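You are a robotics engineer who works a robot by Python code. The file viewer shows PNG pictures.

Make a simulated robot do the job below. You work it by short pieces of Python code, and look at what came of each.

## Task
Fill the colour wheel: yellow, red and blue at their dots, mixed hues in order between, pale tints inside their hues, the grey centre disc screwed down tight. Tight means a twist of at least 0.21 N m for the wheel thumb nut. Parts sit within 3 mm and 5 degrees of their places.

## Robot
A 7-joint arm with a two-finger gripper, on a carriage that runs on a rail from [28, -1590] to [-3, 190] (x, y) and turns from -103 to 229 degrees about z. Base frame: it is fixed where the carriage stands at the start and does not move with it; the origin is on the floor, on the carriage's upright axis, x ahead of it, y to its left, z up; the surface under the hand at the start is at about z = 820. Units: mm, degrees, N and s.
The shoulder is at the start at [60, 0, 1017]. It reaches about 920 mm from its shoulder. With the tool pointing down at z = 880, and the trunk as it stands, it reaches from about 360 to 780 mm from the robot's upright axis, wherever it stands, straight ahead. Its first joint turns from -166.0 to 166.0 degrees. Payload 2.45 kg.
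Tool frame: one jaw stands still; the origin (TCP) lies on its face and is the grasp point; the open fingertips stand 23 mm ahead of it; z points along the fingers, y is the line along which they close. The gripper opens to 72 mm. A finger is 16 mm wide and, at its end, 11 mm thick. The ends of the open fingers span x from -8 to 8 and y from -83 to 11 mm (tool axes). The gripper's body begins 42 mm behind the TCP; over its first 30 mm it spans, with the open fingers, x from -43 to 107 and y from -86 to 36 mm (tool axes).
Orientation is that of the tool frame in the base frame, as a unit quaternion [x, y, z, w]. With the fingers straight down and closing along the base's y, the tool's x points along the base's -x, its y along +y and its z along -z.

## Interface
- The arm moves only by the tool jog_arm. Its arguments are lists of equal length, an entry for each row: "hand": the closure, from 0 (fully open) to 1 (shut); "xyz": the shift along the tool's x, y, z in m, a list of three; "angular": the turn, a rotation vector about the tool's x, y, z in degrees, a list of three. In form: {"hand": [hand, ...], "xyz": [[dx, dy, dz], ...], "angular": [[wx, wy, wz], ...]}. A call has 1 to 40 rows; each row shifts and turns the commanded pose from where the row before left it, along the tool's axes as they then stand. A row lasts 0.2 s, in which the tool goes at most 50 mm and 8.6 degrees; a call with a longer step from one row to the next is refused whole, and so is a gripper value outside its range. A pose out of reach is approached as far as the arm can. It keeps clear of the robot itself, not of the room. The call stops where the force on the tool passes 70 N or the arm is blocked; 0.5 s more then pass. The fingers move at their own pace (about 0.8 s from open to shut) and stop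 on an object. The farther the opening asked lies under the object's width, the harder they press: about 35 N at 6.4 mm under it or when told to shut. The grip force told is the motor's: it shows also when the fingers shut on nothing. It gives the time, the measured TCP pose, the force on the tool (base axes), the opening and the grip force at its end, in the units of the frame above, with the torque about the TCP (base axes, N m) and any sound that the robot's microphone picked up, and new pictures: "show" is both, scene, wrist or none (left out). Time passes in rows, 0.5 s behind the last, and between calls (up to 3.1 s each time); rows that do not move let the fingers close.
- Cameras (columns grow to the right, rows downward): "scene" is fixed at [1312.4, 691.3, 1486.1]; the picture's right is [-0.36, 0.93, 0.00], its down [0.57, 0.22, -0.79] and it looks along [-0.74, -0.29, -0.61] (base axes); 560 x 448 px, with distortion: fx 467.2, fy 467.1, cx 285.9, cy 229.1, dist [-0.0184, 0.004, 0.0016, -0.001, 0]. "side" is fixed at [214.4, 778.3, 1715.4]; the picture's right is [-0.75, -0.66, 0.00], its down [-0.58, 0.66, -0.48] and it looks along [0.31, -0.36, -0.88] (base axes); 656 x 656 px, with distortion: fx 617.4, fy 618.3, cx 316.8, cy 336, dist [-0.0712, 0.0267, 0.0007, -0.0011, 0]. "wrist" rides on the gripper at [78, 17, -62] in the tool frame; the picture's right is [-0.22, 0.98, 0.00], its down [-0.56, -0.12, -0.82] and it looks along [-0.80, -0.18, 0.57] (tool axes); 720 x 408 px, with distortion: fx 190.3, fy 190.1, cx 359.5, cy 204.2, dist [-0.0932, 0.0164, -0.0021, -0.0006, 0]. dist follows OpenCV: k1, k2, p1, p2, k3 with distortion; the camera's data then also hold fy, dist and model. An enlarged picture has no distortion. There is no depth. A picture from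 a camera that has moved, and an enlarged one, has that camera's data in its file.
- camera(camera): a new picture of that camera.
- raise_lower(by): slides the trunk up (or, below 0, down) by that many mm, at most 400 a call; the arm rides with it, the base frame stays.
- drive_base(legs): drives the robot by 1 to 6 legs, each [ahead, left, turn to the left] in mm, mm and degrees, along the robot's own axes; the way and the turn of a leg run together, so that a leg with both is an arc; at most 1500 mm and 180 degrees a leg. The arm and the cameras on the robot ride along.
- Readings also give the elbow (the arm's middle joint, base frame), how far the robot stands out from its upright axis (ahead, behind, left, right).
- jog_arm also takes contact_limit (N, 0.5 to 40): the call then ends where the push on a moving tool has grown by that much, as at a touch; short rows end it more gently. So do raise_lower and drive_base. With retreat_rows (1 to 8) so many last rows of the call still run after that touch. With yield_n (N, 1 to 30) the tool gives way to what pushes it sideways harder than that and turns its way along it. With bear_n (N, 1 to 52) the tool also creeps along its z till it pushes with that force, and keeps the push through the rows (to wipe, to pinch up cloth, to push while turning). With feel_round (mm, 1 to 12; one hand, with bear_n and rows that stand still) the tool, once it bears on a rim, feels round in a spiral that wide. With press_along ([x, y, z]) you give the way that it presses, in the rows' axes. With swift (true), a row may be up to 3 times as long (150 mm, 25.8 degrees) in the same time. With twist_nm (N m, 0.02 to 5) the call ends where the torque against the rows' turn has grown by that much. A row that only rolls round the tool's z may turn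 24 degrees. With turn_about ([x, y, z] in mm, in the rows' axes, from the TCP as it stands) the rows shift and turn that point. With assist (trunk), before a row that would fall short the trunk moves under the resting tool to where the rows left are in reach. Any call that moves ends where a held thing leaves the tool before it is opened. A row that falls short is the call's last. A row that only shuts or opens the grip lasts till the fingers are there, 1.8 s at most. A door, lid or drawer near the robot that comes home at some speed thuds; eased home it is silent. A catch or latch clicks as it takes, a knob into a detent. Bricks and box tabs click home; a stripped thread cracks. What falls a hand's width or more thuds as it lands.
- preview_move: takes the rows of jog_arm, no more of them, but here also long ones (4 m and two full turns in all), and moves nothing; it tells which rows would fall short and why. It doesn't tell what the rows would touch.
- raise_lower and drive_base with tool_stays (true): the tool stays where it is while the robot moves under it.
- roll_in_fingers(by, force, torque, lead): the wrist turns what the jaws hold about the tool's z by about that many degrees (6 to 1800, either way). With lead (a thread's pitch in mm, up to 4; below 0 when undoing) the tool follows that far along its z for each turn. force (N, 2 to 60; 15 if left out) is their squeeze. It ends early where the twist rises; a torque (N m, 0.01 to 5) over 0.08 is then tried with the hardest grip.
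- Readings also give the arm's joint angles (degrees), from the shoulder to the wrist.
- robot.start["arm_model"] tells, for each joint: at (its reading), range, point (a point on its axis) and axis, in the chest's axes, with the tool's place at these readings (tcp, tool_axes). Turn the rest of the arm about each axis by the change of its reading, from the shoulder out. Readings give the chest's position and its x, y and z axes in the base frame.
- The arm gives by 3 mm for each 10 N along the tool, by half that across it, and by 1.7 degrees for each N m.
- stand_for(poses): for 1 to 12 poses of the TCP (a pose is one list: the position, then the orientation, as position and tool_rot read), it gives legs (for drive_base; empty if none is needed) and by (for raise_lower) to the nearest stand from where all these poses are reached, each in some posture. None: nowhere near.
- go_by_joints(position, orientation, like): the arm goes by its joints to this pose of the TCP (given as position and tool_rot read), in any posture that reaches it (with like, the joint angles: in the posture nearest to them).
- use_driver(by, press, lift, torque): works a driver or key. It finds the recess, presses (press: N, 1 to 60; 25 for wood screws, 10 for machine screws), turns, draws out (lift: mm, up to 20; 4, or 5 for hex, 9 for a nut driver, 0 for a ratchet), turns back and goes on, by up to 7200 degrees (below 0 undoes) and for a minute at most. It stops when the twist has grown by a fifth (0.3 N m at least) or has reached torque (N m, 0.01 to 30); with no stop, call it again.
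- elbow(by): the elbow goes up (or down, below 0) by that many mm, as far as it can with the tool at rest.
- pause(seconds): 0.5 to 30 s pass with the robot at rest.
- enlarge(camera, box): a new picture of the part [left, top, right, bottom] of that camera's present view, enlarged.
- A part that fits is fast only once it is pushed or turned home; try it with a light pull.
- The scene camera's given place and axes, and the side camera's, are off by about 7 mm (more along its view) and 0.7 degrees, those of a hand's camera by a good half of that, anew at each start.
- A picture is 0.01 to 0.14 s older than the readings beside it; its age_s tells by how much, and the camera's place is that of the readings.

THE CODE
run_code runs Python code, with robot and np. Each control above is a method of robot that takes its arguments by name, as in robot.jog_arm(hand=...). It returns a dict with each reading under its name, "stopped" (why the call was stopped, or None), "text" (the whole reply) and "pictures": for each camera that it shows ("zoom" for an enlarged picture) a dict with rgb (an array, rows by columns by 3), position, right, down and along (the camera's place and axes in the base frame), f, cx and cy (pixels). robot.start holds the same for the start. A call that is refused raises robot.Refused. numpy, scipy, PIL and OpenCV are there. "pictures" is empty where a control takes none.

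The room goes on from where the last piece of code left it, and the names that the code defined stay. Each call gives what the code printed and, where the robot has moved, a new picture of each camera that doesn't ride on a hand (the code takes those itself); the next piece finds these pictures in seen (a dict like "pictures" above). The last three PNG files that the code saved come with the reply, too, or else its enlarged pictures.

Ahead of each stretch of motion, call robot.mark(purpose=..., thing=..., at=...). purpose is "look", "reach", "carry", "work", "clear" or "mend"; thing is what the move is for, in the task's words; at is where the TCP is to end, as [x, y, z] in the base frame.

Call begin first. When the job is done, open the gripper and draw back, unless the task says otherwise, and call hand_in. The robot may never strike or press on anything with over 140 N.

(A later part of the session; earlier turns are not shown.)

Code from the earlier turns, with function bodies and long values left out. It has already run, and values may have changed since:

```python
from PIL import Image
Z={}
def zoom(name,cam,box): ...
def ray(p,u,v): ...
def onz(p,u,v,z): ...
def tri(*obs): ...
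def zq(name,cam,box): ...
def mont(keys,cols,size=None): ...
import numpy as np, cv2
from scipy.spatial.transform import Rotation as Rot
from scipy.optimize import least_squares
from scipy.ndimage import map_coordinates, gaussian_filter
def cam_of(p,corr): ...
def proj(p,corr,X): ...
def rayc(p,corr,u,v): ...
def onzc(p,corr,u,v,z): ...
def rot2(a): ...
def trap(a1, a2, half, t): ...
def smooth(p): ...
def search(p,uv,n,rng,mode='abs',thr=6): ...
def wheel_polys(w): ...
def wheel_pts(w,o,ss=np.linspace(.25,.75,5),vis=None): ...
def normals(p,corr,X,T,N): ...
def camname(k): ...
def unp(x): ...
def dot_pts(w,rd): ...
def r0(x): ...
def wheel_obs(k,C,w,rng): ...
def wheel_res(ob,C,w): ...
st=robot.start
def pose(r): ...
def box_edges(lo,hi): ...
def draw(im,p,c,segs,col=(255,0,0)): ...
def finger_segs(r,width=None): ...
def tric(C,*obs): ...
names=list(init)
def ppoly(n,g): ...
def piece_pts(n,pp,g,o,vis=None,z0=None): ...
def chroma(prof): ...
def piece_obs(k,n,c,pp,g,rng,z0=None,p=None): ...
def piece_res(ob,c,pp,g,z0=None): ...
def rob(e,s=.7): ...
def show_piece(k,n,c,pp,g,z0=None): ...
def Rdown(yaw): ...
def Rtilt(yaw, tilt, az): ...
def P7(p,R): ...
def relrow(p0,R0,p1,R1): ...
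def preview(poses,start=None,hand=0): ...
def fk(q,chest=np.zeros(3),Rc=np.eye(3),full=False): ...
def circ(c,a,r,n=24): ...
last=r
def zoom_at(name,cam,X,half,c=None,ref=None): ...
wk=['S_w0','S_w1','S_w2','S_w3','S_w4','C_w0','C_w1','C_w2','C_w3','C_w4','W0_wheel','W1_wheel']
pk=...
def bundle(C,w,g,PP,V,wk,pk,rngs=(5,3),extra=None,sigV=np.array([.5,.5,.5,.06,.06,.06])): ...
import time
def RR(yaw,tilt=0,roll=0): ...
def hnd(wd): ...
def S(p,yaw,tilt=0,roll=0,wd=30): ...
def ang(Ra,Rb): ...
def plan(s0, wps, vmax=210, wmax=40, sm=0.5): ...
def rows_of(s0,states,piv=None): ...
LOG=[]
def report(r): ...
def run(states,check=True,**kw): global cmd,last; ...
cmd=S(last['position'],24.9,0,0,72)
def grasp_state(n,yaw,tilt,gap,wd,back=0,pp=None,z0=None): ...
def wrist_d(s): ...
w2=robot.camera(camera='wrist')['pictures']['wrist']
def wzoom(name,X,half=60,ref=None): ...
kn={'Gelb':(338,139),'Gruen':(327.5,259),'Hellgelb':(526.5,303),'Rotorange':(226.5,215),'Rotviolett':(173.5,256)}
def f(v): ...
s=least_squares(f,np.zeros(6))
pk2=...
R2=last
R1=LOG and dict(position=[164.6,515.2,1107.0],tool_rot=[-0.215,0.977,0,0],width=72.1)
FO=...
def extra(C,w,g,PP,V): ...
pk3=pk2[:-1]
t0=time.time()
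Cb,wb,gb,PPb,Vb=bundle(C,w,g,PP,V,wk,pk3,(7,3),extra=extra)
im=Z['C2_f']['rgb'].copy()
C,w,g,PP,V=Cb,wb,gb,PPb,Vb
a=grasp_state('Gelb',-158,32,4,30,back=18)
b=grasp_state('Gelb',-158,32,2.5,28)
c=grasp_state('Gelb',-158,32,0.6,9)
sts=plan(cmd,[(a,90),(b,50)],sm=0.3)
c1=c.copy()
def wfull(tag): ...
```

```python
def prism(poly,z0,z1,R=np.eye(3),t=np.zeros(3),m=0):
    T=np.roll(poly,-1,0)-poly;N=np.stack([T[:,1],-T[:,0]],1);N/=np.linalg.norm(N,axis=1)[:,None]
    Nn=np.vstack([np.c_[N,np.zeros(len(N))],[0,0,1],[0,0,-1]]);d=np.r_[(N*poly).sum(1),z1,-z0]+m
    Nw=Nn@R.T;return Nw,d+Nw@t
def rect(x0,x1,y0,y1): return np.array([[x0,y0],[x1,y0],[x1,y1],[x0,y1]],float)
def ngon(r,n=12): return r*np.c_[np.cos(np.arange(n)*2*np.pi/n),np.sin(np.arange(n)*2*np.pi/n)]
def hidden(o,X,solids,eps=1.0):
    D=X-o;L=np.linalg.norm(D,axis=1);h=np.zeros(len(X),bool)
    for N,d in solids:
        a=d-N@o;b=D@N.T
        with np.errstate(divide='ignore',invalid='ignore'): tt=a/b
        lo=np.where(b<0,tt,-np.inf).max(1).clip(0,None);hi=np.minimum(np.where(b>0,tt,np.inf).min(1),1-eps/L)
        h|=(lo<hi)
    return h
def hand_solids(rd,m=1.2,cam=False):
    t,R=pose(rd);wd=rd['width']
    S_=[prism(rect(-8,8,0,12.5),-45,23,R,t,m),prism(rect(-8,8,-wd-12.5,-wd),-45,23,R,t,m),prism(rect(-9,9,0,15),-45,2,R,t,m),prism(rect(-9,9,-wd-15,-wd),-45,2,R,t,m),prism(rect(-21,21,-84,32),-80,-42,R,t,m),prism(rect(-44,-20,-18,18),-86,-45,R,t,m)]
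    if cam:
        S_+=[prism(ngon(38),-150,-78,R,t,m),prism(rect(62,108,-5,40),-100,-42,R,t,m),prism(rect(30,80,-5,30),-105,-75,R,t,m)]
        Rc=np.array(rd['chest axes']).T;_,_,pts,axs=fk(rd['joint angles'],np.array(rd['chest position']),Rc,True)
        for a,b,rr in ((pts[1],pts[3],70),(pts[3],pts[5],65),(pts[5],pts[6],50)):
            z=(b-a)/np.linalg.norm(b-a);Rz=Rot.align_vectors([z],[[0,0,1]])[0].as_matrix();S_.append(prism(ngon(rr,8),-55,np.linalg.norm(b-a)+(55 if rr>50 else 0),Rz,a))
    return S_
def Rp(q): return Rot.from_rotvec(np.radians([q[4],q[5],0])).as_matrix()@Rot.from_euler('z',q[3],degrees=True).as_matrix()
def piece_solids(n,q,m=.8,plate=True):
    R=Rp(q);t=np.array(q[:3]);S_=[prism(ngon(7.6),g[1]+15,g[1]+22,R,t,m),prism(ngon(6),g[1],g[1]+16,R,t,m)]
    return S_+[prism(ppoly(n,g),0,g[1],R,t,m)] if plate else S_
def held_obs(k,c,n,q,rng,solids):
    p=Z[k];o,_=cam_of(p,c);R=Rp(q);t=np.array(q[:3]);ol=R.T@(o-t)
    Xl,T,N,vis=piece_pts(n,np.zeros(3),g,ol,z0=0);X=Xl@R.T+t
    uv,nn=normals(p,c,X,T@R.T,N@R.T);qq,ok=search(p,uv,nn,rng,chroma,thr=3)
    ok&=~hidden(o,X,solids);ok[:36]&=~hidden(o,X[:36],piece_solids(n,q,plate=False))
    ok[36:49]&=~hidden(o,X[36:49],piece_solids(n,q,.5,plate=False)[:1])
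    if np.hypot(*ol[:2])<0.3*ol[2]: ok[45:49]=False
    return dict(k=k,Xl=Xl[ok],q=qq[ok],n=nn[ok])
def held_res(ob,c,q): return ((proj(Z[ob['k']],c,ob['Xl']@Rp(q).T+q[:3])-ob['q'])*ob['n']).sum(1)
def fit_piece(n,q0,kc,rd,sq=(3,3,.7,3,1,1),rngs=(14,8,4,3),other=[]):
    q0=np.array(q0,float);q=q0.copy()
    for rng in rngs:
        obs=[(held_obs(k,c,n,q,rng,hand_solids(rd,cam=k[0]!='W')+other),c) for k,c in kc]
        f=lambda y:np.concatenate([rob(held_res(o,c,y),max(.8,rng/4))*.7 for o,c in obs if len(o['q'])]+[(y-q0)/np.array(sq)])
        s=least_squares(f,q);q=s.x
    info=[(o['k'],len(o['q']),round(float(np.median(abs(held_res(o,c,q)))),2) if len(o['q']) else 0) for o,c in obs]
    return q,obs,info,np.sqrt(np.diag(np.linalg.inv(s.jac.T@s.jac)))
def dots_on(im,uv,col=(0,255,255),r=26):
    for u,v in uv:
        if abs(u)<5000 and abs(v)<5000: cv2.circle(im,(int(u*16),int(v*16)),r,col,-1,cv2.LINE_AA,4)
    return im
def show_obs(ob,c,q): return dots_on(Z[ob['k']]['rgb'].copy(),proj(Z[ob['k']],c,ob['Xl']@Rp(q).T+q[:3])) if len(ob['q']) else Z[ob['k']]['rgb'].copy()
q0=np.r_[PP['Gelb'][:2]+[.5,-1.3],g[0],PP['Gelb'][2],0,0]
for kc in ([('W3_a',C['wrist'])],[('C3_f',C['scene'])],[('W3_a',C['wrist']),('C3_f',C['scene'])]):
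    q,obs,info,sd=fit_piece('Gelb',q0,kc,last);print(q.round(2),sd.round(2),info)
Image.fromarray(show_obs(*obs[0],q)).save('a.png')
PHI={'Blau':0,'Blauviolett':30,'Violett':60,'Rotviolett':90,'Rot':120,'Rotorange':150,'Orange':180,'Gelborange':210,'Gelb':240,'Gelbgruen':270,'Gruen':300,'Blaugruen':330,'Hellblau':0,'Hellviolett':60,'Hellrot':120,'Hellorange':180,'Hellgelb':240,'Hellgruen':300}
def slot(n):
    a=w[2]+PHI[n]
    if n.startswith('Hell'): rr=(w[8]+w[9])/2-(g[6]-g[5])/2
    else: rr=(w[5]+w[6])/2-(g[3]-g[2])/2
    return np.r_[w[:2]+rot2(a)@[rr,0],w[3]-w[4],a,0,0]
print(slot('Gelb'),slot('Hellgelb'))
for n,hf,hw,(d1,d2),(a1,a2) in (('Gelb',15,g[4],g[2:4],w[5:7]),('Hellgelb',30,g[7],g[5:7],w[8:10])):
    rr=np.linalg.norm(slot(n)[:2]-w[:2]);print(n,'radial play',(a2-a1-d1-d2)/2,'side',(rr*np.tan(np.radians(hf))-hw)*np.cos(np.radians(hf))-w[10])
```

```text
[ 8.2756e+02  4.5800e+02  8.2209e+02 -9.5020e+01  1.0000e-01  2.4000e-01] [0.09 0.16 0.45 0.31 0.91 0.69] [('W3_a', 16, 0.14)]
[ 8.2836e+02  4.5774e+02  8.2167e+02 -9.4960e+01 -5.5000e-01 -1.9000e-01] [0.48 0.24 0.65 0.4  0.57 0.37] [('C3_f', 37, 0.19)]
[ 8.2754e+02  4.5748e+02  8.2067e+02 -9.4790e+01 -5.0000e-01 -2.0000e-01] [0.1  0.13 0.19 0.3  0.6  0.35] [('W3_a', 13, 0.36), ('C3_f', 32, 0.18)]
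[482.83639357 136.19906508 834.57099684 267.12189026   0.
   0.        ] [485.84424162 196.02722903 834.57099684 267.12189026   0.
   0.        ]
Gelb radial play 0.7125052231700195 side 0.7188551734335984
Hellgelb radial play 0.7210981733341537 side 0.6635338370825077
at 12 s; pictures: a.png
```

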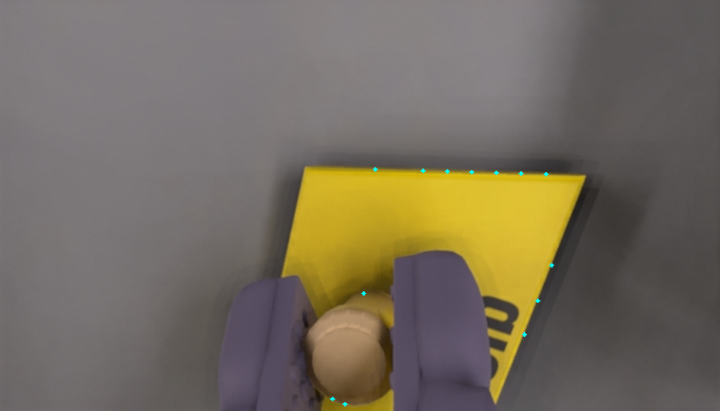

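```python
ssP=np.linspace(.05,.95,25);NE=4*len(ssP)
def held_obs(k,c,n,q,rng,solids,dbg=False):
    p=Z[k];o,_=cam_of(p,c);R=Rp(q);t=np.array(q[:3]);ol=R.T@(o-t)
    Xl,T,N,vis=piece_pts(n,np.zeros(3),g,ol,z0=0);X=Xl@R.T+t
    uv,nn=normals(p,c,X,T@R.T,N@R.T);qq,ok=search(p,uv,nn,rng,chroma,thr=3);ok0=ok.copy()
    ok&=~hidden(o,X,solids);ok1=ok.copy();ok[:NE]&=~hidden(o,X[:NE],piece_solids(n,q,plate=False))
    ok[NE:NE+13]&=~hidden(o,X[NE:NE+13],piece_solids(n,q,.5,plate=False)[:1])
    if np.hypot(*ol[:2])<0.3*ol[2]: ok[NE+9:NE+13]=False
    if dbg:
        im=p['rgb'].copy();dots_on(im,uv[~ok0],(255,0,0));dots_on(im,uv[ok0&~ok1],(0,0,255));dots_on(im,uv[ok1&~ok],(255,255,255));dots_on(im,uv[ok]);return im
    return dict(k=k,Xl=Xl[ok],q=qq[ok],n=nn[ok])
q,obs,info,sd=fit_piece('Gelb',q0,[('W3_a',C['wrist'])],last);print(q.round(2).tolist(),sd.round(2),info)
Image.fromarray(held_obs('W3_a',C['wrist'],'Gelb',q,3,hand_solids(last),True)).save('a.png')
```

```text
[827.56, 458.01, 822.17, -95.02, -0.01, -0.21] [0.06 0.13 0.39 0.19 1.   0.92] [('W3_a', 32, 0.08)]
at 12 s; pictures: a.png
```

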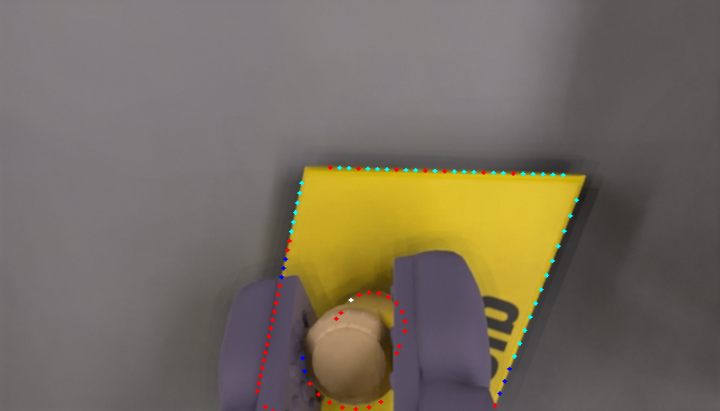

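```python
def search(p,uv,n,rng,mode='abs',thr=6):
    im=smooth(p);s=np.arange(-rng-1,rng+1.01,0.5)
    P=uv[:,None,:]+n[:,None,:]*s[None,:,None];tt=np.stack([-n[:,1],n[:,0]],1);prof=0
    for k in (-1.5,0,1.5):
        Q=P+k*tt[:,None,:]
        prof=prof+np.stack([map_coordinates(im[...,c],[Q[...,1],Q[...,0]],order=1,mode='nearest') for c in range(3)],-1)/3
    gg=(prof[:,2:]-prof[:,:-2]);s2=s[1:-1]
    G=np.linalg.norm(gg,axis=-1) if mode=='abs' else -gg.sum(-1)/1.732 if mode=='down' else gg.sum(-1)/1.732 if mode=='up' else mode(prof)
    lm=(G[:,1:-1]>=G[:,:-2])&(G[:,1:-1]>=G[:,2:])
    Gw=np.where(lm,G[:,1:-1]*(1-0.3*(s2[1:-1]/rng)**2),-1e9)
    i=np.argmax(Gw,1)+1;r=np.arange(len(uv));a,b,c=G[r,i-1],G[r,i],G[r,i+1]
    den=a-2*b+c;off=np.where(den<-1e-6,0.5*(a-c)/np.minimum(den,-1e-6),0).clip(-1,1);d=s2[i]+off*0.5
    H,W=im.shape[:2];m=2
    ok=(b>thr)&lm.any(1)&(P[...,0].min(1)>m)&(P[...,0].max(1)<W-m)&(P[...,1].min(1)>m)&(P[...,1].max(1)<H-m)
    return uv+n*d[:,None],ok
q,obs,info,sd=fit_piece('Gelb',q0,[('W3_a',C['wrist'])],last);print(q.round(2).tolist(),info)
def wrap(a): return (a+180)%360-180
def inhand(q,rd):
    t,R=pose(rd);return R.T@(q[:3]-t),R.T@Rp(q)
def q_from(ih,t,R):
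    Rq=R@ih[1];z=Rq[:,2];tv=np.degrees(Rot.align_vectors([z],[[0,0,1]])[0].as_rotvec());Ry=Rot.from_rotvec(np.radians(tv)).as_matrix().T@Rq
    return np.r_[t+R@ih[0],np.degrees(np.arctan2(Ry[1,0],Ry[0,0])),tv[0],tv[1]]
def place_state(n,ih,s,dz,dyaw=None):
    tg=slot(n);qn=q_from(ih,s[:3],RR(*s[3:6]));d=wrap(tg[3]-qn[3])
    if dyaw is not None: d=dyaw+wrap(d-dyaw)
    o=s.copy();o[3]+=d;o[:3]=tg[:3]+[0,0,dz]-RR(*o[3:6])@ih[0];return o
def up(s,dz,dxy=(0,0),wd=None):
    o=s.copy();o[2]+=dz;o[:2]+=dxy
    if wd is not None:o[6]=wd
    return o
IH=inhand(q,last);print(IH[0].round(2))
hov=place_state('Gelb',IH,cmd,9.5)
robot.mark(purpose='carry',thing='yellow piece',at=up(hov,-9.5)[:3].round().tolist())
sts=plan(cmd,[(up(cmd,28,(-3,-1)),110),up(cmd,62,(-70,-35)),up(hov,42,(35,35)),(up(hov,20),140),(hov,70)])
r=run(sts)
wfull('W4');zq('W4_a','wrist',[250,85,450,200]);zq('W4_b','wrist',[170,40,520,290])
zoom_at('C4_f','scene',slot('Gelb')[:3],40);zoom_at('S4_f','side',slot('Gelb')[:3],45)
Image.fromarray(mont(['W4_a','W4_b'],1)).save('a.png');Image.fromarray(Z['C4_f']['rgb']).save('b.png');Image.fromarray(Z['S4_f']['rgb']).save('c.png')
```

```text
[827.54, 458.07, 822.3, -95.06, 0.52, 0.16] [('W3_a', 48, 0.16)]
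[-15.44  -6.6   32.2 ]
t 15.7 stop None pos [481.1 128.7 880.1] dpos [-0.8  0.1  0.5] drot [ 0.3  -0.1  -0.15] F [-0.2, -0.3, 0.7] w 13.7 ff 21.3 q [44.6, 32.4, 0.0, 134.0, 108.5, 27.8, 16.7] ch 1016.1
    ["joints allow a turn about the tool's z of: [200.0, -190.0]"]
at 16 s; pictures: scene, side, a.png, b.png, c.png
```

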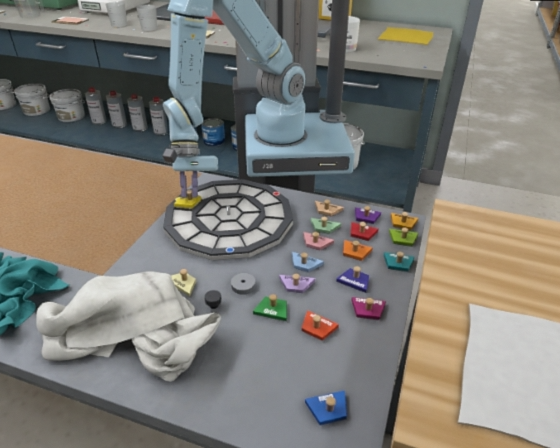

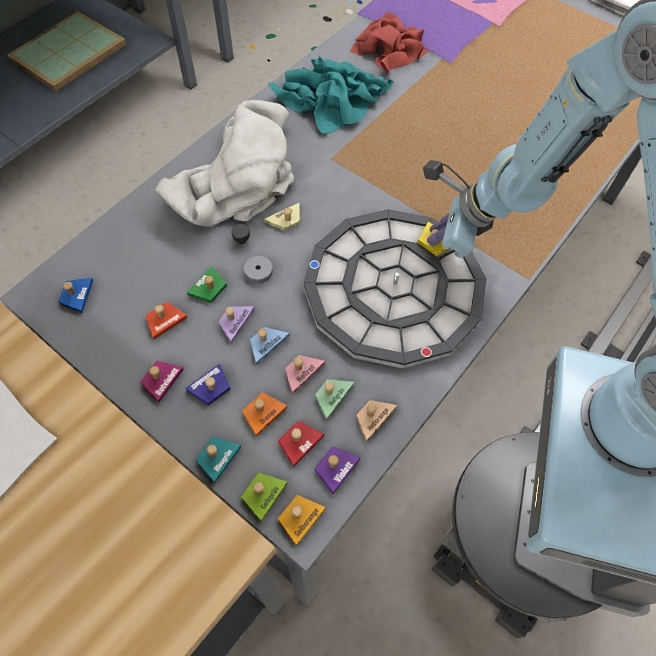

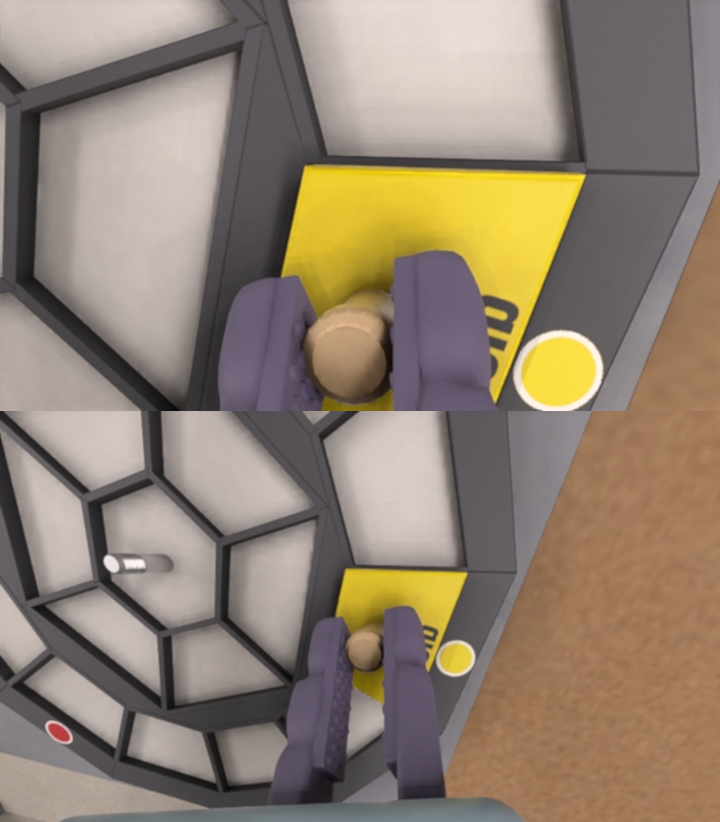

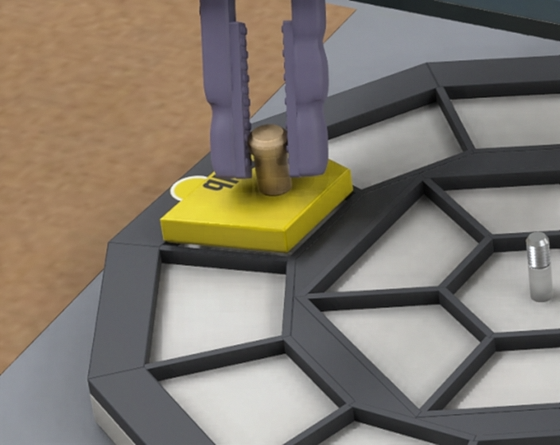

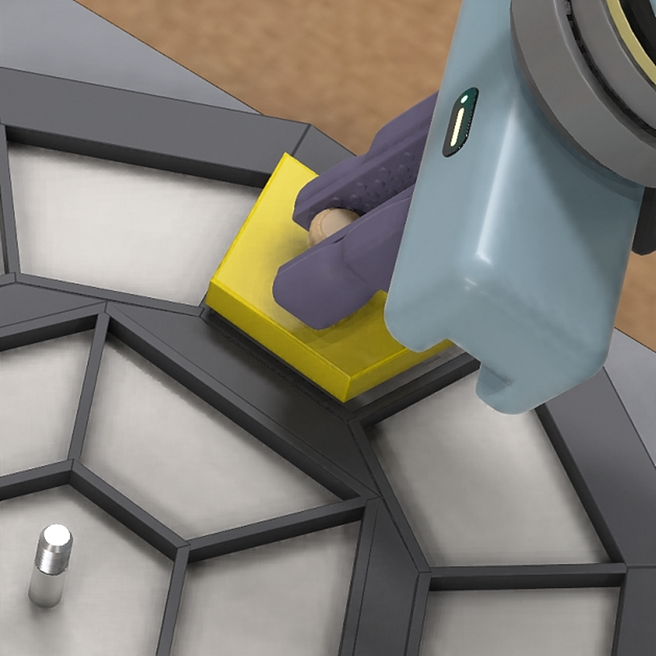

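```python
PLACED={}
def placed_solids(skip=None): return [s for n,q in PLACED.items() if n!=skip for s in piece_solids(n,q)]
def wheel_obs2(k,c,rng,solids):
    p=Z[k];o,R=cam_of(p,c);X,T,N,vis=wheel_pts(w,o,ss=np.linspace(.2,.8,9))
    cc=(X-o)@R.T;front=(cc[:,2]>20)&(np.abs(cc[:,0])<2.2*cc[:,2])&(np.abs(cc[:,1])<1.5*cc[:,2]);X,T,N=X[front],T[front],N[front]
    uv,n=normals(p,c,X,T,N);qq,ok=search(p,uv,n,rng,'down',thr=15)
    st_=prism(ngon(3.5),w[3]-6,w[3]+20,np.eye(3),np.r_[w[:2],0],1)
    ok&=~hidden(o,X-N*1.0,solids+[st_],0.01)&~hidden(o,X,solids+[st_],0.01)
    return dict(k=k,X=X[ok],q=qq[ok],n=n[ok])
def fit_view(keys,solids,rngs=(12,7,4,3),base=None,sg=(1.5,1.5,1.5,.25,.25,.25),use_placed=True):
    base=C['wrist'] if base is None else base;v=np.zeros(6)
    for rng in rngs:
        obs=[wheel_obs2(k,base+v,rng*min(1,Z[k]['f']/600),solids+placed_solids()) for k in keys]
        if use_placed:
            for k in keys:
                o,R=cam_of(Z[k],base+v)
                for n,q in PLACED.items():
                    cc=R@(q[:3]-o)
                    if cc[2]<45: continue
                    uv=proj(Z[k],base+v,q[:3])[0];H,W=Z[k]['rgb'].shape[:2]
                    if not(-60<uv[0]<W+60 and -60<uv[1]<H+60): continue
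                    ob=held_obs(k,base+v,n,q,rng*min(1,Z[k]['f']/600),solids+placed_solids(n));m=ob['Xl'][:,2]>1
                    obs.append(dict(k=k,X=ob['Xl'][m]@Rp(q).T+q[:3],q=ob['q'][m],n=ob['n'][m],wt=.6))
        obs=[o for o in obs if len(o['X'])]
        res=lambda y,o:((proj(Z[o['k']],base+y,o['X'])-o['q'])*o['n']).sum(1)
        f=lambda y:np.concatenate([rob(res(y,o),max(.8,rng/4))*.6*o.get('wt',1) for o in obs]+[y/np.array(sg)])
        s=least_squares(f,v);v=s.x
    e=np.concatenate([res(v,o) for o in obs])
    return v,obs,(len(e),round(float(np.median(abs(e))),2))
qk=q_from(IH,*pose(last));print('kin',(qk-slot('Gelb')).round(2).tolist())
v,wo,info=fit_view(['W4_a','W4_b'],hand_solids(last)+piece_solids('Gelb',qk,2));print(v.round(2),info)
for kc in ([('W4_a',C['wrist']+v),('W4_b',C['wrist']+v)],[('C4_f',C['scene']),('S4_f',C['side'])],[('W4_a',C['wrist']+v),('W4_b',C['wrist']+v),('C4_f',C['scene']),('S4_f',C['side'])]):
    q,obs,info,sd=fit_piece('Gelb',qk,kc,last,sq=(3,3,1.5,3,1.5,1.5),rngs=(8,4,3));d=q-slot('Gelb');d[3]=wrap(d[3]);print(d.round(2).tolist(),sd.round(2),info)
ims=[]
for (o,c) in obs[:2]:
    im=show_obs(o,c,q)
    for ww in wo:
        if ww['k']==o['k']: dots_on(im,proj(Z[o['k']],c,ww['X']),(255,0,0))
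    ims.append(im)
Image.fromarray(mont(ims,1)).save('a.png');Image.fromarray(show_obs(*obs[2],q)).save('b.png');Image.fromarray(show_obs(*obs[3],q)).save('c.png')
```

```text
kin [-0.7, 0.33, 10.08, -360.15, 0.88, -0.24]
[-0.04 -0.14 -1.13 -0.1   0.06  0.01] (443, 0.19)
[1.94, 1.01, 9.64, -0.28, 0.25, 1.13] [0.05 0.08 0.26 0.16 0.56 0.34] [('W4_a', 53, 0.2), ('W4_b', 58, 0.53)]
[2.0, 1.29, 8.24, -0.18, 0.26, -0.37] [0.07 0.12 0.11 0.19 0.34 0.31] [('C4_f', 80, 0.31), ('S4_f', 60, 0.16)]
[1.92, 1.22, 8.27, -0.32, 0.06, -0.11] [0.04 0.07 0.07 0.13 0.28 0.18] [('W4_a', 53, 0.61), ('W4_b', 57, 0.65), ('C4_f', 80, 0.27), ('S4_f', 60, 0.33)]
at 16 s; pictures: a.png, b.png, c.png
```

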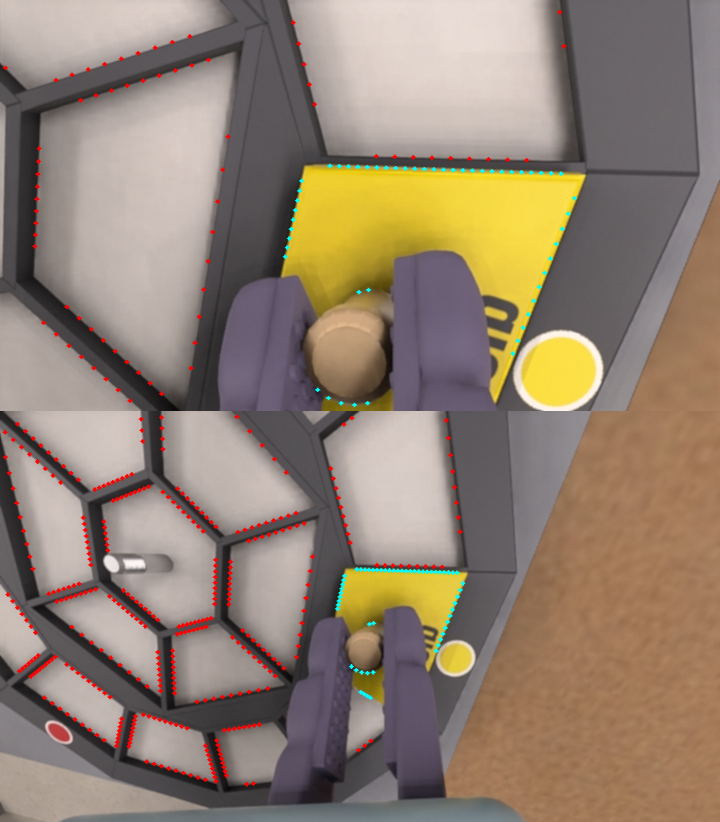

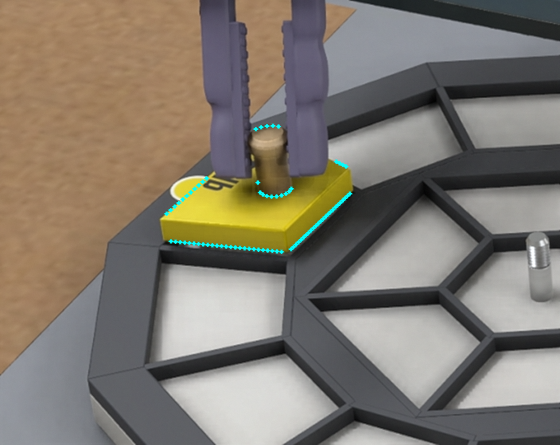

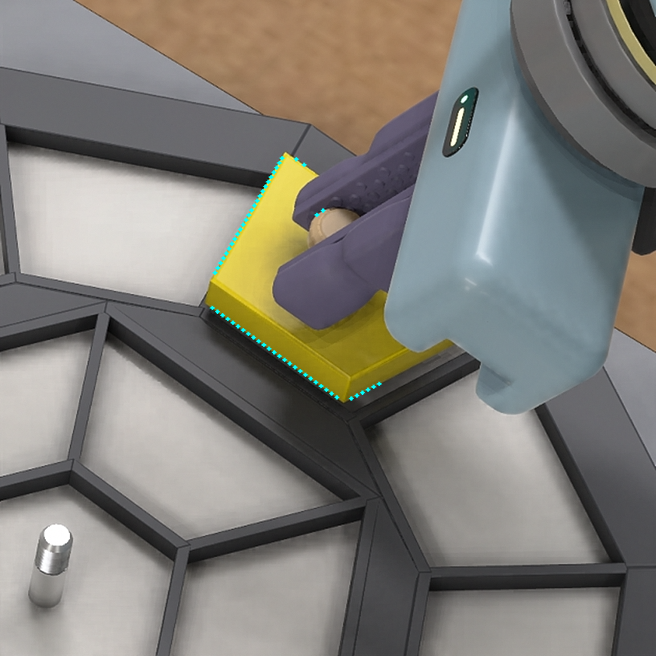

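```python
for k,rd,cm in (('W0_a',st,None),('W1_a',R1,None),('W2_a',LOG[0][1],LOG[0][0]),('W3_a',LOG[1][1],LOG[1][0]),('W4_a',LOG[2][1],LOG[2][0])):
    o,Rc=cam_of(Z[k],None);t,R=pose(rd)
    print(k,(R.T@(o-t)).round(2),np.degrees(Rot.from_matrix(R.T@Rc.T).as_rotvec()).round(2), end=' | ')
    if cm is not None: t,R=cm[:3],RR(*cm[3:6]);print((R.T@(o-t)).round(2),np.degrees(Rot.from_matrix(R.T@Rc.T).as_rotvec()).round(2))
    else: print()
for cm,rd in LOG:
    T,Rt=fk(rd['joint angles'],np.array([-3,186.9,1016]),Rot.from_euler('z',24.9,degrees=True).as_matrix());print((T-cm[:3]).round(1))
```

```text
W0_a [ 78.37  17.06 -62.6 ] [-39.01 -48.87  93.79] | 
W1_a [ 78.25  16.14 -63.5 ] [-39.12 -48.72  93.63] | 
W2_a [ 77.14  18.36 -63.61] [-39.02 -48.81  93.65] | [ 77.93  18.64 -64.07] [-39.1  -49.02  93.65]
W3_a [ 77.04  17.41 -65.17] [-38.93 -48.73  93.49] | [ 77.48  17.57 -63.63] [-39.18 -49.02  93.73]
W4_a [ 78.23  17.32 -62.13] [-39.25 -48.77  93.6 ] | [ 77.65  17.35 -63.19] [-38.9  -48.83  93.81]
[ 0.5 -0.8 -0.1]
[ 0.5 -0.5 -0.6]
[-0.2  0.2 -1.2]
at 16 s; pictures: none, as the robot has not moved
```

```python
TC_p=np.array([77.7,17.6,-63.3]);TC_R=Rot.from_rotvec(np.radians([-39.06,-48.88,93.68])).as_matrix()
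def setpose(p,s):
    R=RR(*s[3:6]);p['raw']=(p['position'],p['right'],p['down'],p['along']);p['position']=s[:3]+R@TC_p;M=R@TC_R;p['right'],p['down'],p['along']=M[:,0],M[:,1],M[:,2]
def rd_cmd(): 
    d=dict(last);d['position']=cmd[:3].copy();d['tool_rot']=Rot.from_matrix(RR(*cmd[3:6])).as_quat();return d
cnt=[10]
def wrist_pics(boxes):
    cnt[0]+=1;ks=[]
    for i,b in enumerate(boxes):
        k='W%d_%s'%(cnt[0],'abcdef'[i]);zq(k,'wrist',b);setpose(Z[k],cmd);ks.append(k)
    return ks
def fixed_pics(X):
    cnt[0]+=1;a='C%d_f'%cnt[0];b='S%d_f'%cnt[0];zoom_at(a,'scene',X,40);zoom_at(b,'side',X,45);return [(a,C['scene']),(b,C['side'])]
def corrected(s,q,tg,dz):
    d=wrap(tg[3]-q[3]);o=s.copy();o[3]+=d
    o[:2]=tg[:2]+rot2(d)@(s[:2]-q[:2]);o[2]=s[2]+(tg[2]+dz-q[2]);return o
def measure_hover(n,qk,boxes=([250,85,450,200],[170,40,520,290]),show=True):
    rd=rd_cmd();ks=wrist_pics(boxes);fx=fixed_pics(slot(n)[:3]+[0,0,10])
    v,wo,info=fit_view(ks,hand_solids(rd)+piece_solids(n,qk,3));print('view',v.round(2),info)
    kw=[(k,C['wrist']+v) for k in ks];out=[]
    for nm,kc in (('wrist',kw),('fixed',fx),('all',kw+fx)):
        q,obs,info,sd=fit_piece(n,qk if not out else out[0],kc,rd,sq=(3,3,1.,3,.7,.7),rngs=(14,8,4,3) if not out else (6,4,3),other=placed_solids(n));d=q-slot(n);d[3]=wrap(d[3]);out.append(q)
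        print(' ',nm,d.round(2).tolist(),sd[[0,1,3]].round(2),[i[1:] for i in info])
    if show:
        ims=[]
        for (o,c) in obs[:2]:
            im=show_obs(o,c,q)
            for ww in wo:
                if ww['k']==o['k']: dots_on(im,proj(Z[o['k']],c,ww['X']),(255,0,0))
            ims.append(im)
        A=mont(ims,1);B=np.vstack([cv2.resize(show_obs(*obs[-2],q),(517,411)),cv2.resize(show_obs(*obs[-1],q),(517,517))[53:464]])
        Image.fromarray(np.hstack([A,B])).save('a.png')
    return out
s1=corrected(cmd,q,slot('Gelb'),6.9);print((s1-cmd).round(2))
qk=slot('Gelb')+[0,0,6.9,0,0,0]
r=run([s1],check=False)
qs=measure_hover('Gelb',qk)
```

```text
[-1.87 -1.24 -1.37  0.32  0.    0.    0.  ]
t 16.4 stop None pos [478.9 127.5 878.4] dpos [-1.1  0.2  0.2] drot [ 0.16 -0.02 -0.03] F [0.0, -0.5, -0.9] w 13.7 ff 21.3 q [45.1, 32.6, 0.0, 134.0, 107.6, 28.0, 16.4] ch 1016.1
    ["joints allow a turn about the tool's z of: [210.0, -190.0]"]
view [ 0.06 -0.41 -1.3   0.01  0.05 -0.08] (428, 0.19)
  wrist [0.4, -0.64, 7.98, 0.12, -0.02, 0.6] [0.05 0.08 0.16] [(54, 0.35), (58, 0.55)]
  fixed [0.42, -0.5, 6.89, 0.26, 0.02, -0.17] [0.07 0.11 0.18] [(79, 0.11), (60, 0.06)]
  all [0.35, -0.48, 6.95, 0.19, -0.02, -0.05] [0.04 0.07 0.13] [(54, 0.6), (58, 0.65), (79, 0.18), (60, 0.1)]
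at 16 s; pictures: scene, side, a.png
```

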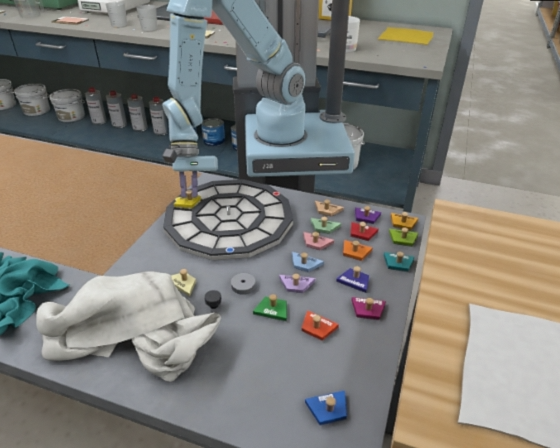

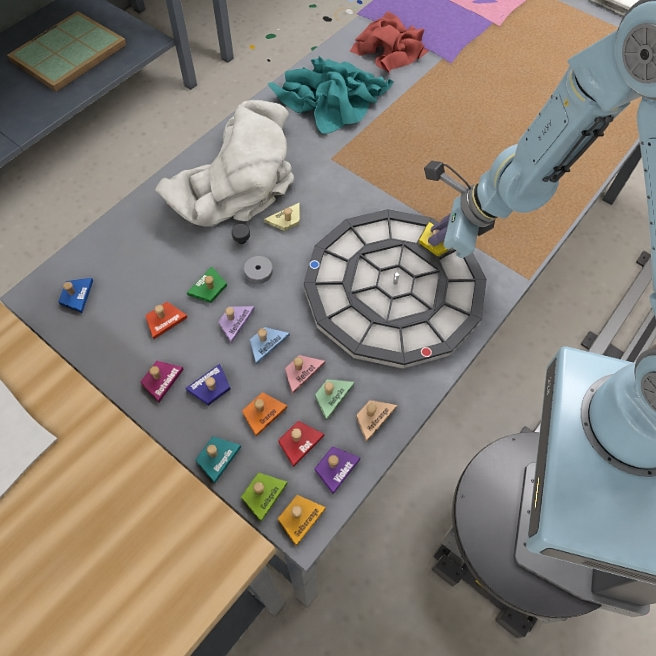

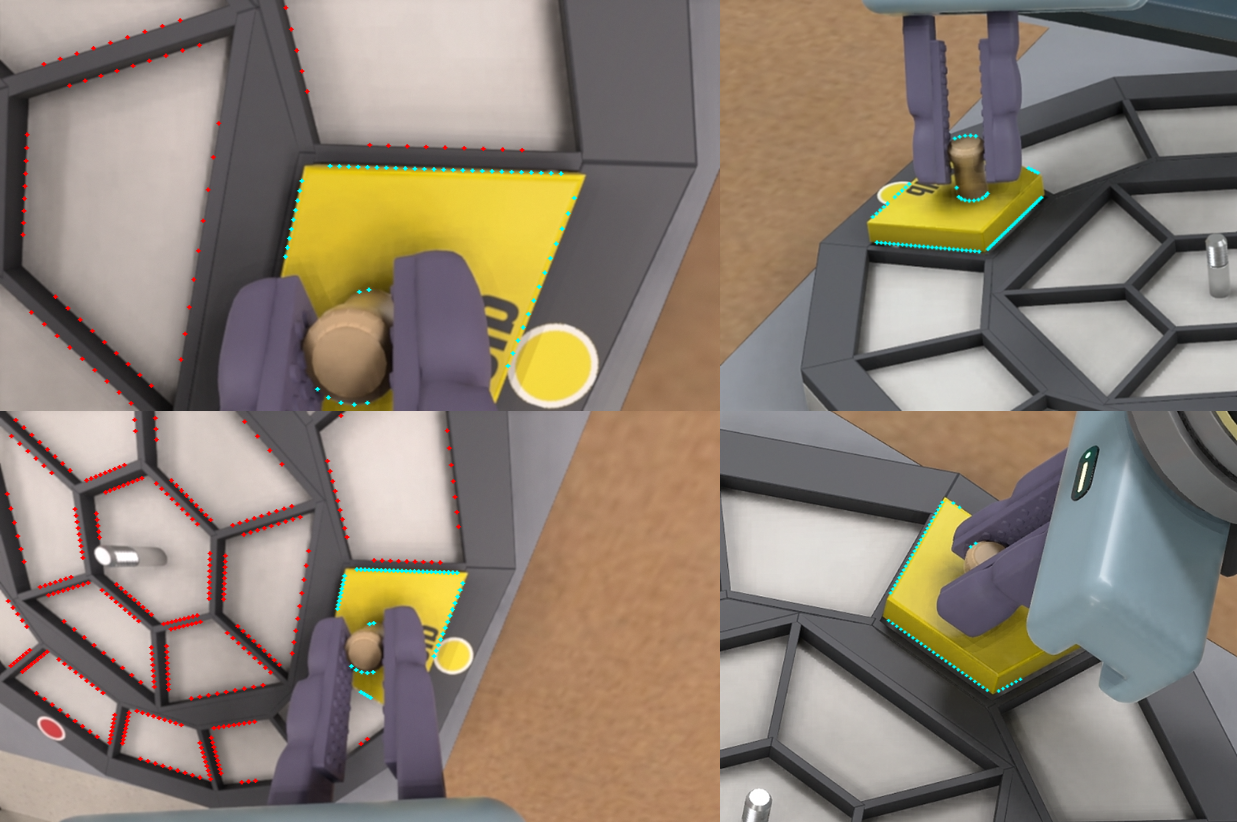

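```python
q=qs[-1];s1=corrected(cmd,q,slot('Gelb'),6.6);s0=cmd.copy()
sts=[s1]+[up(s1,-d) for d in (1.5,3.5,5.5,7.2)]
r=run(sts,check=False,contact_limit=4)
qs=measure_hover('Gelb',slot('Gelb')+[0,0,.3,0,0,0])
```

```text
t 18.1 stop stopped in row 5: the force on the tool changed by as much as was asked; the commanded pose now lies on the row's line, as far along as the tool got pos [478.4 126.9 872.6] dpos [-1.2 -0.9  2. ] drot [ 0.16 -0.02  0.16] F [0.4, 0.2, 0.1] w 13.7 ff 21.4 q [44.4, 33.5, -0.8, 134.1, 109.1, 29.0, 14.4] ch 1016.1
    ["joints allow a turn about the tool's z of: [210.0, -190.0]", "stopped in row 5: the force on the tool changed by as much as was asked; the commanded pose now lies on the row's line, as far along as the tool got"]
view [-0.28  0.01 -2.95  0.01  0.1  -0.25] (404, 0.2)
  wrist [0.23, -0.08, 2.19, 0.13, -0.03, 0.72] [0.05 0.08 0.15] [(53, 0.3), (59, 0.41)]
  fixed [0.6, -2.2, 1.87, 0.22, -0.24, 0.11] [0.08 0.17 0.24] [(39, 1.11), (53, 0.11)]
  all [0.1, 0.14, 3.24, 0.36, 3.67, 1.55] [0.05 0.07 0.15] [(53, 0.37), (60, 0.48), (36, 1.16), (54, 0.91)]
at 18 s; pictures: scene, side, a.png
```

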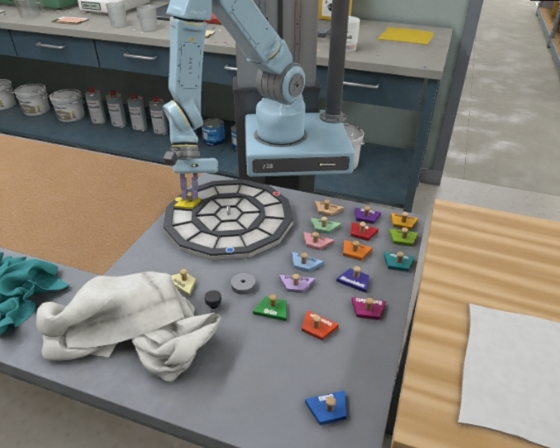

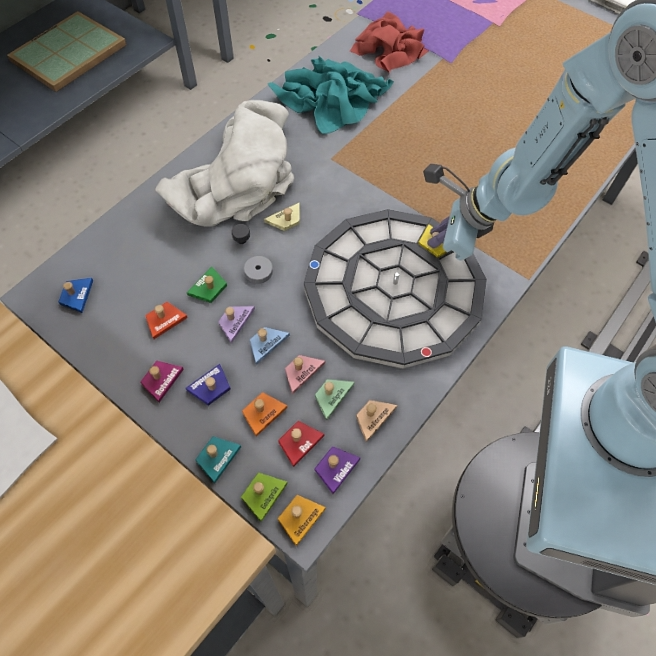

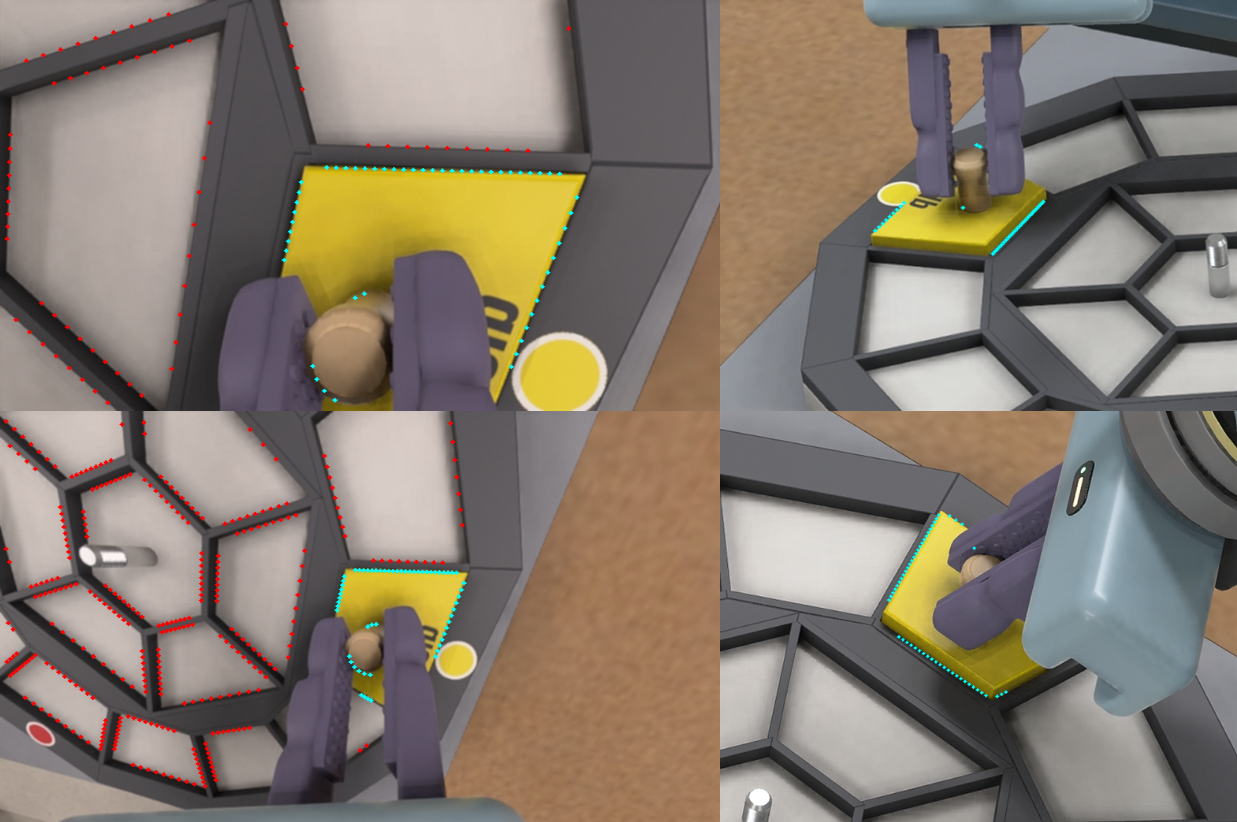

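```python
cmd[2]+=1.55
def release_states(s,wd=26,side=2.5):
    R=RR(*s[3:6]);a=s.copy();a[6]=wd;b=a.copy();b[:3]+=R[:,1]*side
    return [a,b]
robot.mark(purpose='clear',thing='yellow piece',at=(cmd[:3]+[-10,-5,45]).round().tolist())
rel=release_states(cmd);b=rel[-1];R=RR(*b[3:6])
b2=b.copy();b2[:3]-=R[:,2]*25;b2[2]+=5
yawR=-135
pre=grasp_state('Rot',yawR,0,4,28,back=24)
def approach(n,yaw,tilt,wd=28): return [(grasp_state(n,yaw,tilt,4,wd,back=50),None),(grasp_state(n,yaw,tilt,3.5,wd,back=18),120),(grasp_state(n,yaw,tilt,2.5,wd),60)]
def closing(n,yaw,tilt):
    c=grasp_state(n,yaw,tilt,0.3,9);c1=c.copy();c1[6]=19;return [c1,c]
def W_(l): return [(x[0] if x[1] is None else x) if isinstance(x,tuple) else x for x in l]
sts=plan(b,W_([(b2,100),up(b2,28,(-3,25))]+approach('Rot',yawR,0)[:2]))
allst=np.vstack([rel,sts]);print(len(allst))
robot.mark(purpose='reach',thing='red piece',at=grasp_state('Rot',yawR,0,0.3,9)[:3].round().tolist())
r=run(allst)
def seated_fit(n,q0=None,show=False):
    q0=slot(n)+[0,0,.8,0,0,0] if q0 is None else q0;q=q0.copy();kc=fixed_pics(q0[:3]+[0,0,12]);rd=rd_cmd()
    for rng in (6,4,3):
        obs=[]
        for k,c in kc:
            o=held_obs(k,c,n,q,rng,hand_solids(rd,cam=True)+placed_solids(n));m=o['Xl'][:,2]>1
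            obs.append((dict(k=k,Xl=o['Xl'][m],q=o['q'][m],n=o['n'][m]),c))
        f=lambda y:np.concatenate([rob(held_res(o,c,y),.8)*.7 for o,c in obs if len(o['q'])]+[(y-q0)/np.array([1,1,1.5,1.5,1.5,1.5])])
        q=least_squares(f,q).x
    d=q-slot(n);d[3]=wrap(d[3]);print('seated',n,d.round(2).tolist(),[(len(o['q']),round(float(np.median(abs(held_res(o,c,q)))),2) if len(o['q']) else 0) for o,c in obs])
    if show: Image.fromarray(np.hstack([show_obs(*obs[0],q),show_obs(*obs[1],q)[105:550]])).save('b.png')
    return q
PLACED['Gelb']=seated_fit('Gelb',show=True)
def look_piece(n,show=True,box=[250,60,470,190]):
    rd=rd_cmd();ks=wrist_pics([box]);q0=np.r_[PP[n][:2],g[0],PP[n][2],0,0]
    q,obs,info,sd=fit_piece(n,q0,[(ks[0],C['wrist'])],rd,sq=(3,3,1.5,2,.3,.3));print('look',n,(q-q0).round(2).tolist(),info)
    if show: Image.fromarray(show_obs(*obs[0],q)).save('c.png')
    return q
q=look_piece('Rot')
```

```text
18
t 22.7 stop None pos [442.5 550.8 878.7] dpos [ 1.3 -1.8  0. ] drot [-0.06 -0.15  0.03] F [1.2, 0.1, -0.3] w 26.8 ff 0.1 q [-31.9, 43.0, -23.0, 102.7, 12.9, 45.6, 143.1] ch 1016.1
    ["joints allow a turn about the tool's z of: [120.0, -360.0]"]
seated Gelb [-0.28, 0.53, 0.99, 0.2, 0.25, -0.37] [(60, 0.22), (72, 0.08)]
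look Rot [-1.96, 1.96, -1.01, -0.06, 0.07, -0.19] [('W16_a', 92, 0.15)]
at 23 s; pictures: scene, side, b.png, c.png
```

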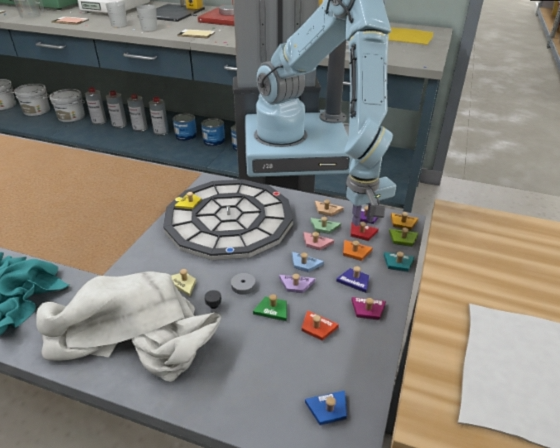

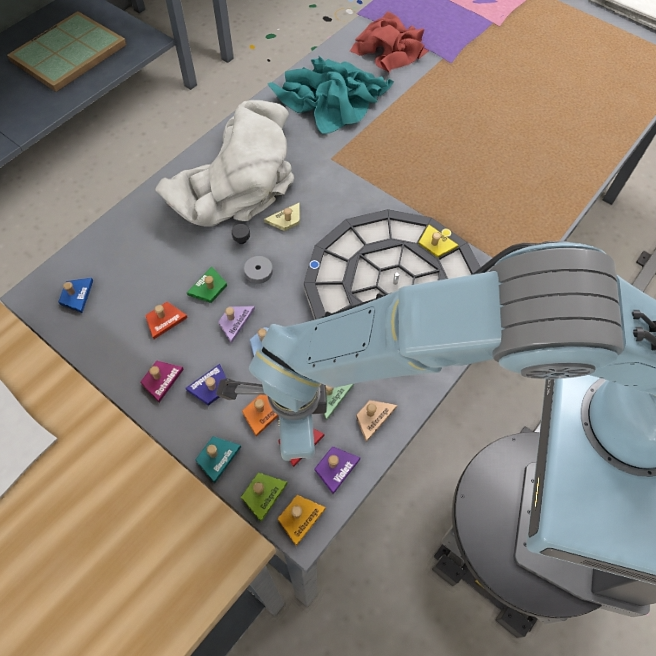

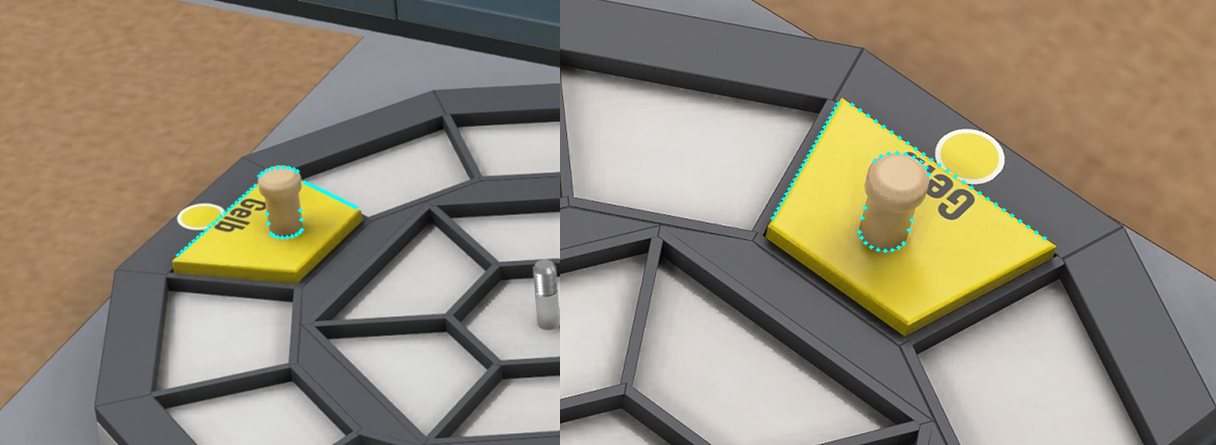

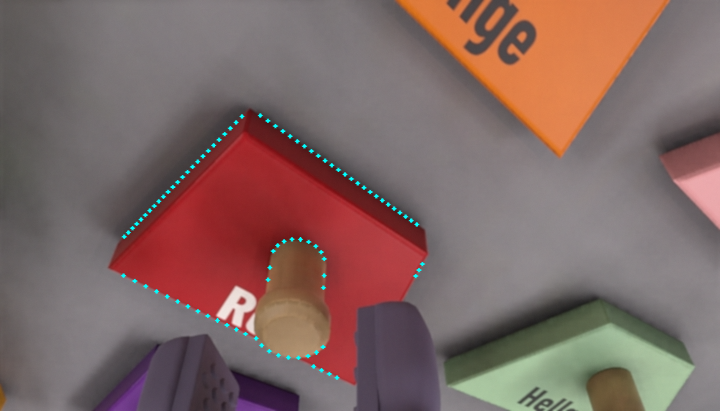

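```python
FLOOR=1.0
def reloc_piece(n,q):
    d=q[:3]-np.r_[PP[n][:2],g[0]];d[2]=(d[2]-0.4)*.7;cmd[:3]-=d
def grip(n):
    yaw,tilt=cmd[3],cmd[4];wd=cmd[6]
    sts=plan(cmd,[(grasp_state(n,yaw,tilt,2.8,wd,back=7),70),(grasp_state(n,yaw,tilt,1.8,wd),60)],sm=0.2)
    r=run(np.vstack([sts,closing(n,yaw,tilt)]))
    assert r is not None and not r['stopped'] and 11<r['width']<15.5,'grip'
    q=look_piece(n,box=[240,90,470,222]);return inhand(q,rd_cmd())
def carry(n,ih,dyaw=None,lift=52,via=[],dz=10.5,back=(0,0)):
    hov=place_state(n,ih,cmd,dz,dyaw);d=hov[:2]-cmd[:2];u=d/np.linalg.norm(d)
    robot.mark(purpose='carry',thing=EN[n]+' piece',at=up(hov,-dz+FLOOR)[:3].round().tolist())
    a=up(cmd,lift*.72,back);b=up(cmd,lift+8,u*25+back);b[3]+=(hov[3]-cmd[3])*.05
    c=up(hov,lift+8-13-dz+4,-u*22);c[3]-=(hov[3]-cmd[3])*.04
    sts=plan(cmd,[(a,150),b]+via+[c,(up(hov,22),150),(hov,80)],sm=0.4)
    r=run(sts);assert r is not None and not r['stopped'] and r['width']>11,'carry'
    return r
EN={'Gelb':'yellow','Rot':'red','Blau':'blue','Orange':'orange','Violett':'violet','Gruen':'green','Rotorange':'red-orange','Gelborange':'yellow-orange','Gelbgruen':'yellow-green','Blaugruen':'blue-green','Blauviolett':'blue-violet','Rotviolett':'red-violet','Hellgelb':'pale yellow','Hellrot':'pale red','Hellblau':'pale blue','Hellorange':'pale orange','Hellviolett':'pale violet','Hellgruen':'pale green'}
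reloc_piece('Rot',q)
IH=grip('Rot');print(IH[0].round(2))
carry('Rot',IH)
qs=measure_hover('Rot',q_from(IH,cmd[:3],RR(*cmd[3:6])),boxes=([240,90,470,222],[170,20,560,270]))
```

```text
t 24.3 stop None pos [436.7 557.3 859.6] dpos [-2.2  2.4 -1.1] drot [ 0.04 -0.11  0.18] F [-0.4, -0.5, -0.3] w 13.8 ff 26.0 q [-32.0, 45.0, -22.1, 103.1, 15.1, 42.9, 143.3] ch 1016.1
    ["joints allow a turn about the tool's z of: [120.0, -360.0]"]
look Rot [0.63, -0.62, 1.21, 0.06, -0.14, -0.21] [('W17_a', 75, 0.07)]
[ 1.000e-02 -6.820e+00  3.773e+01]
t 27.1 stop None pos [396.9 294.5 881.2] dpos [-3.3  0.2 -1.6] drot [0.   0.   0.27] F [0.0, -0.3, 0.1] w 13.8 ff 21.2 q [-10.3, 30.1, -26.6, 134.8, 30.6, 25.4, 135.1] ch 1016.2
    ["joints allow a turn about the tool's z of: [150.0, -360.0]"]
view [ 1.41  0.27 -0.84  0.23 -0.24 -0.5 ] (171, 0.46)
  wrist [1.02, -0.6, 10.98, 0.01, 0.43, -0.49] [0.1  0.05 0.17] [(75, 0.12), (75, 0.27)]
  fixed [2.53, 2.36, 11.36, 0.46, -0.68, -0.15] [0.1  0.1  0.28] [(79, 0.19), (23, 0.19)]
  all [1.08, -0.6, 11.08, 0.12, 0.34, -0.57] [0.08 0.04 0.14] [(74, 0.22), (75, 0.23), (41, 1.47), (14, 0.12)]
at 27 s; pictures: scene, side, c.png, a.png
```

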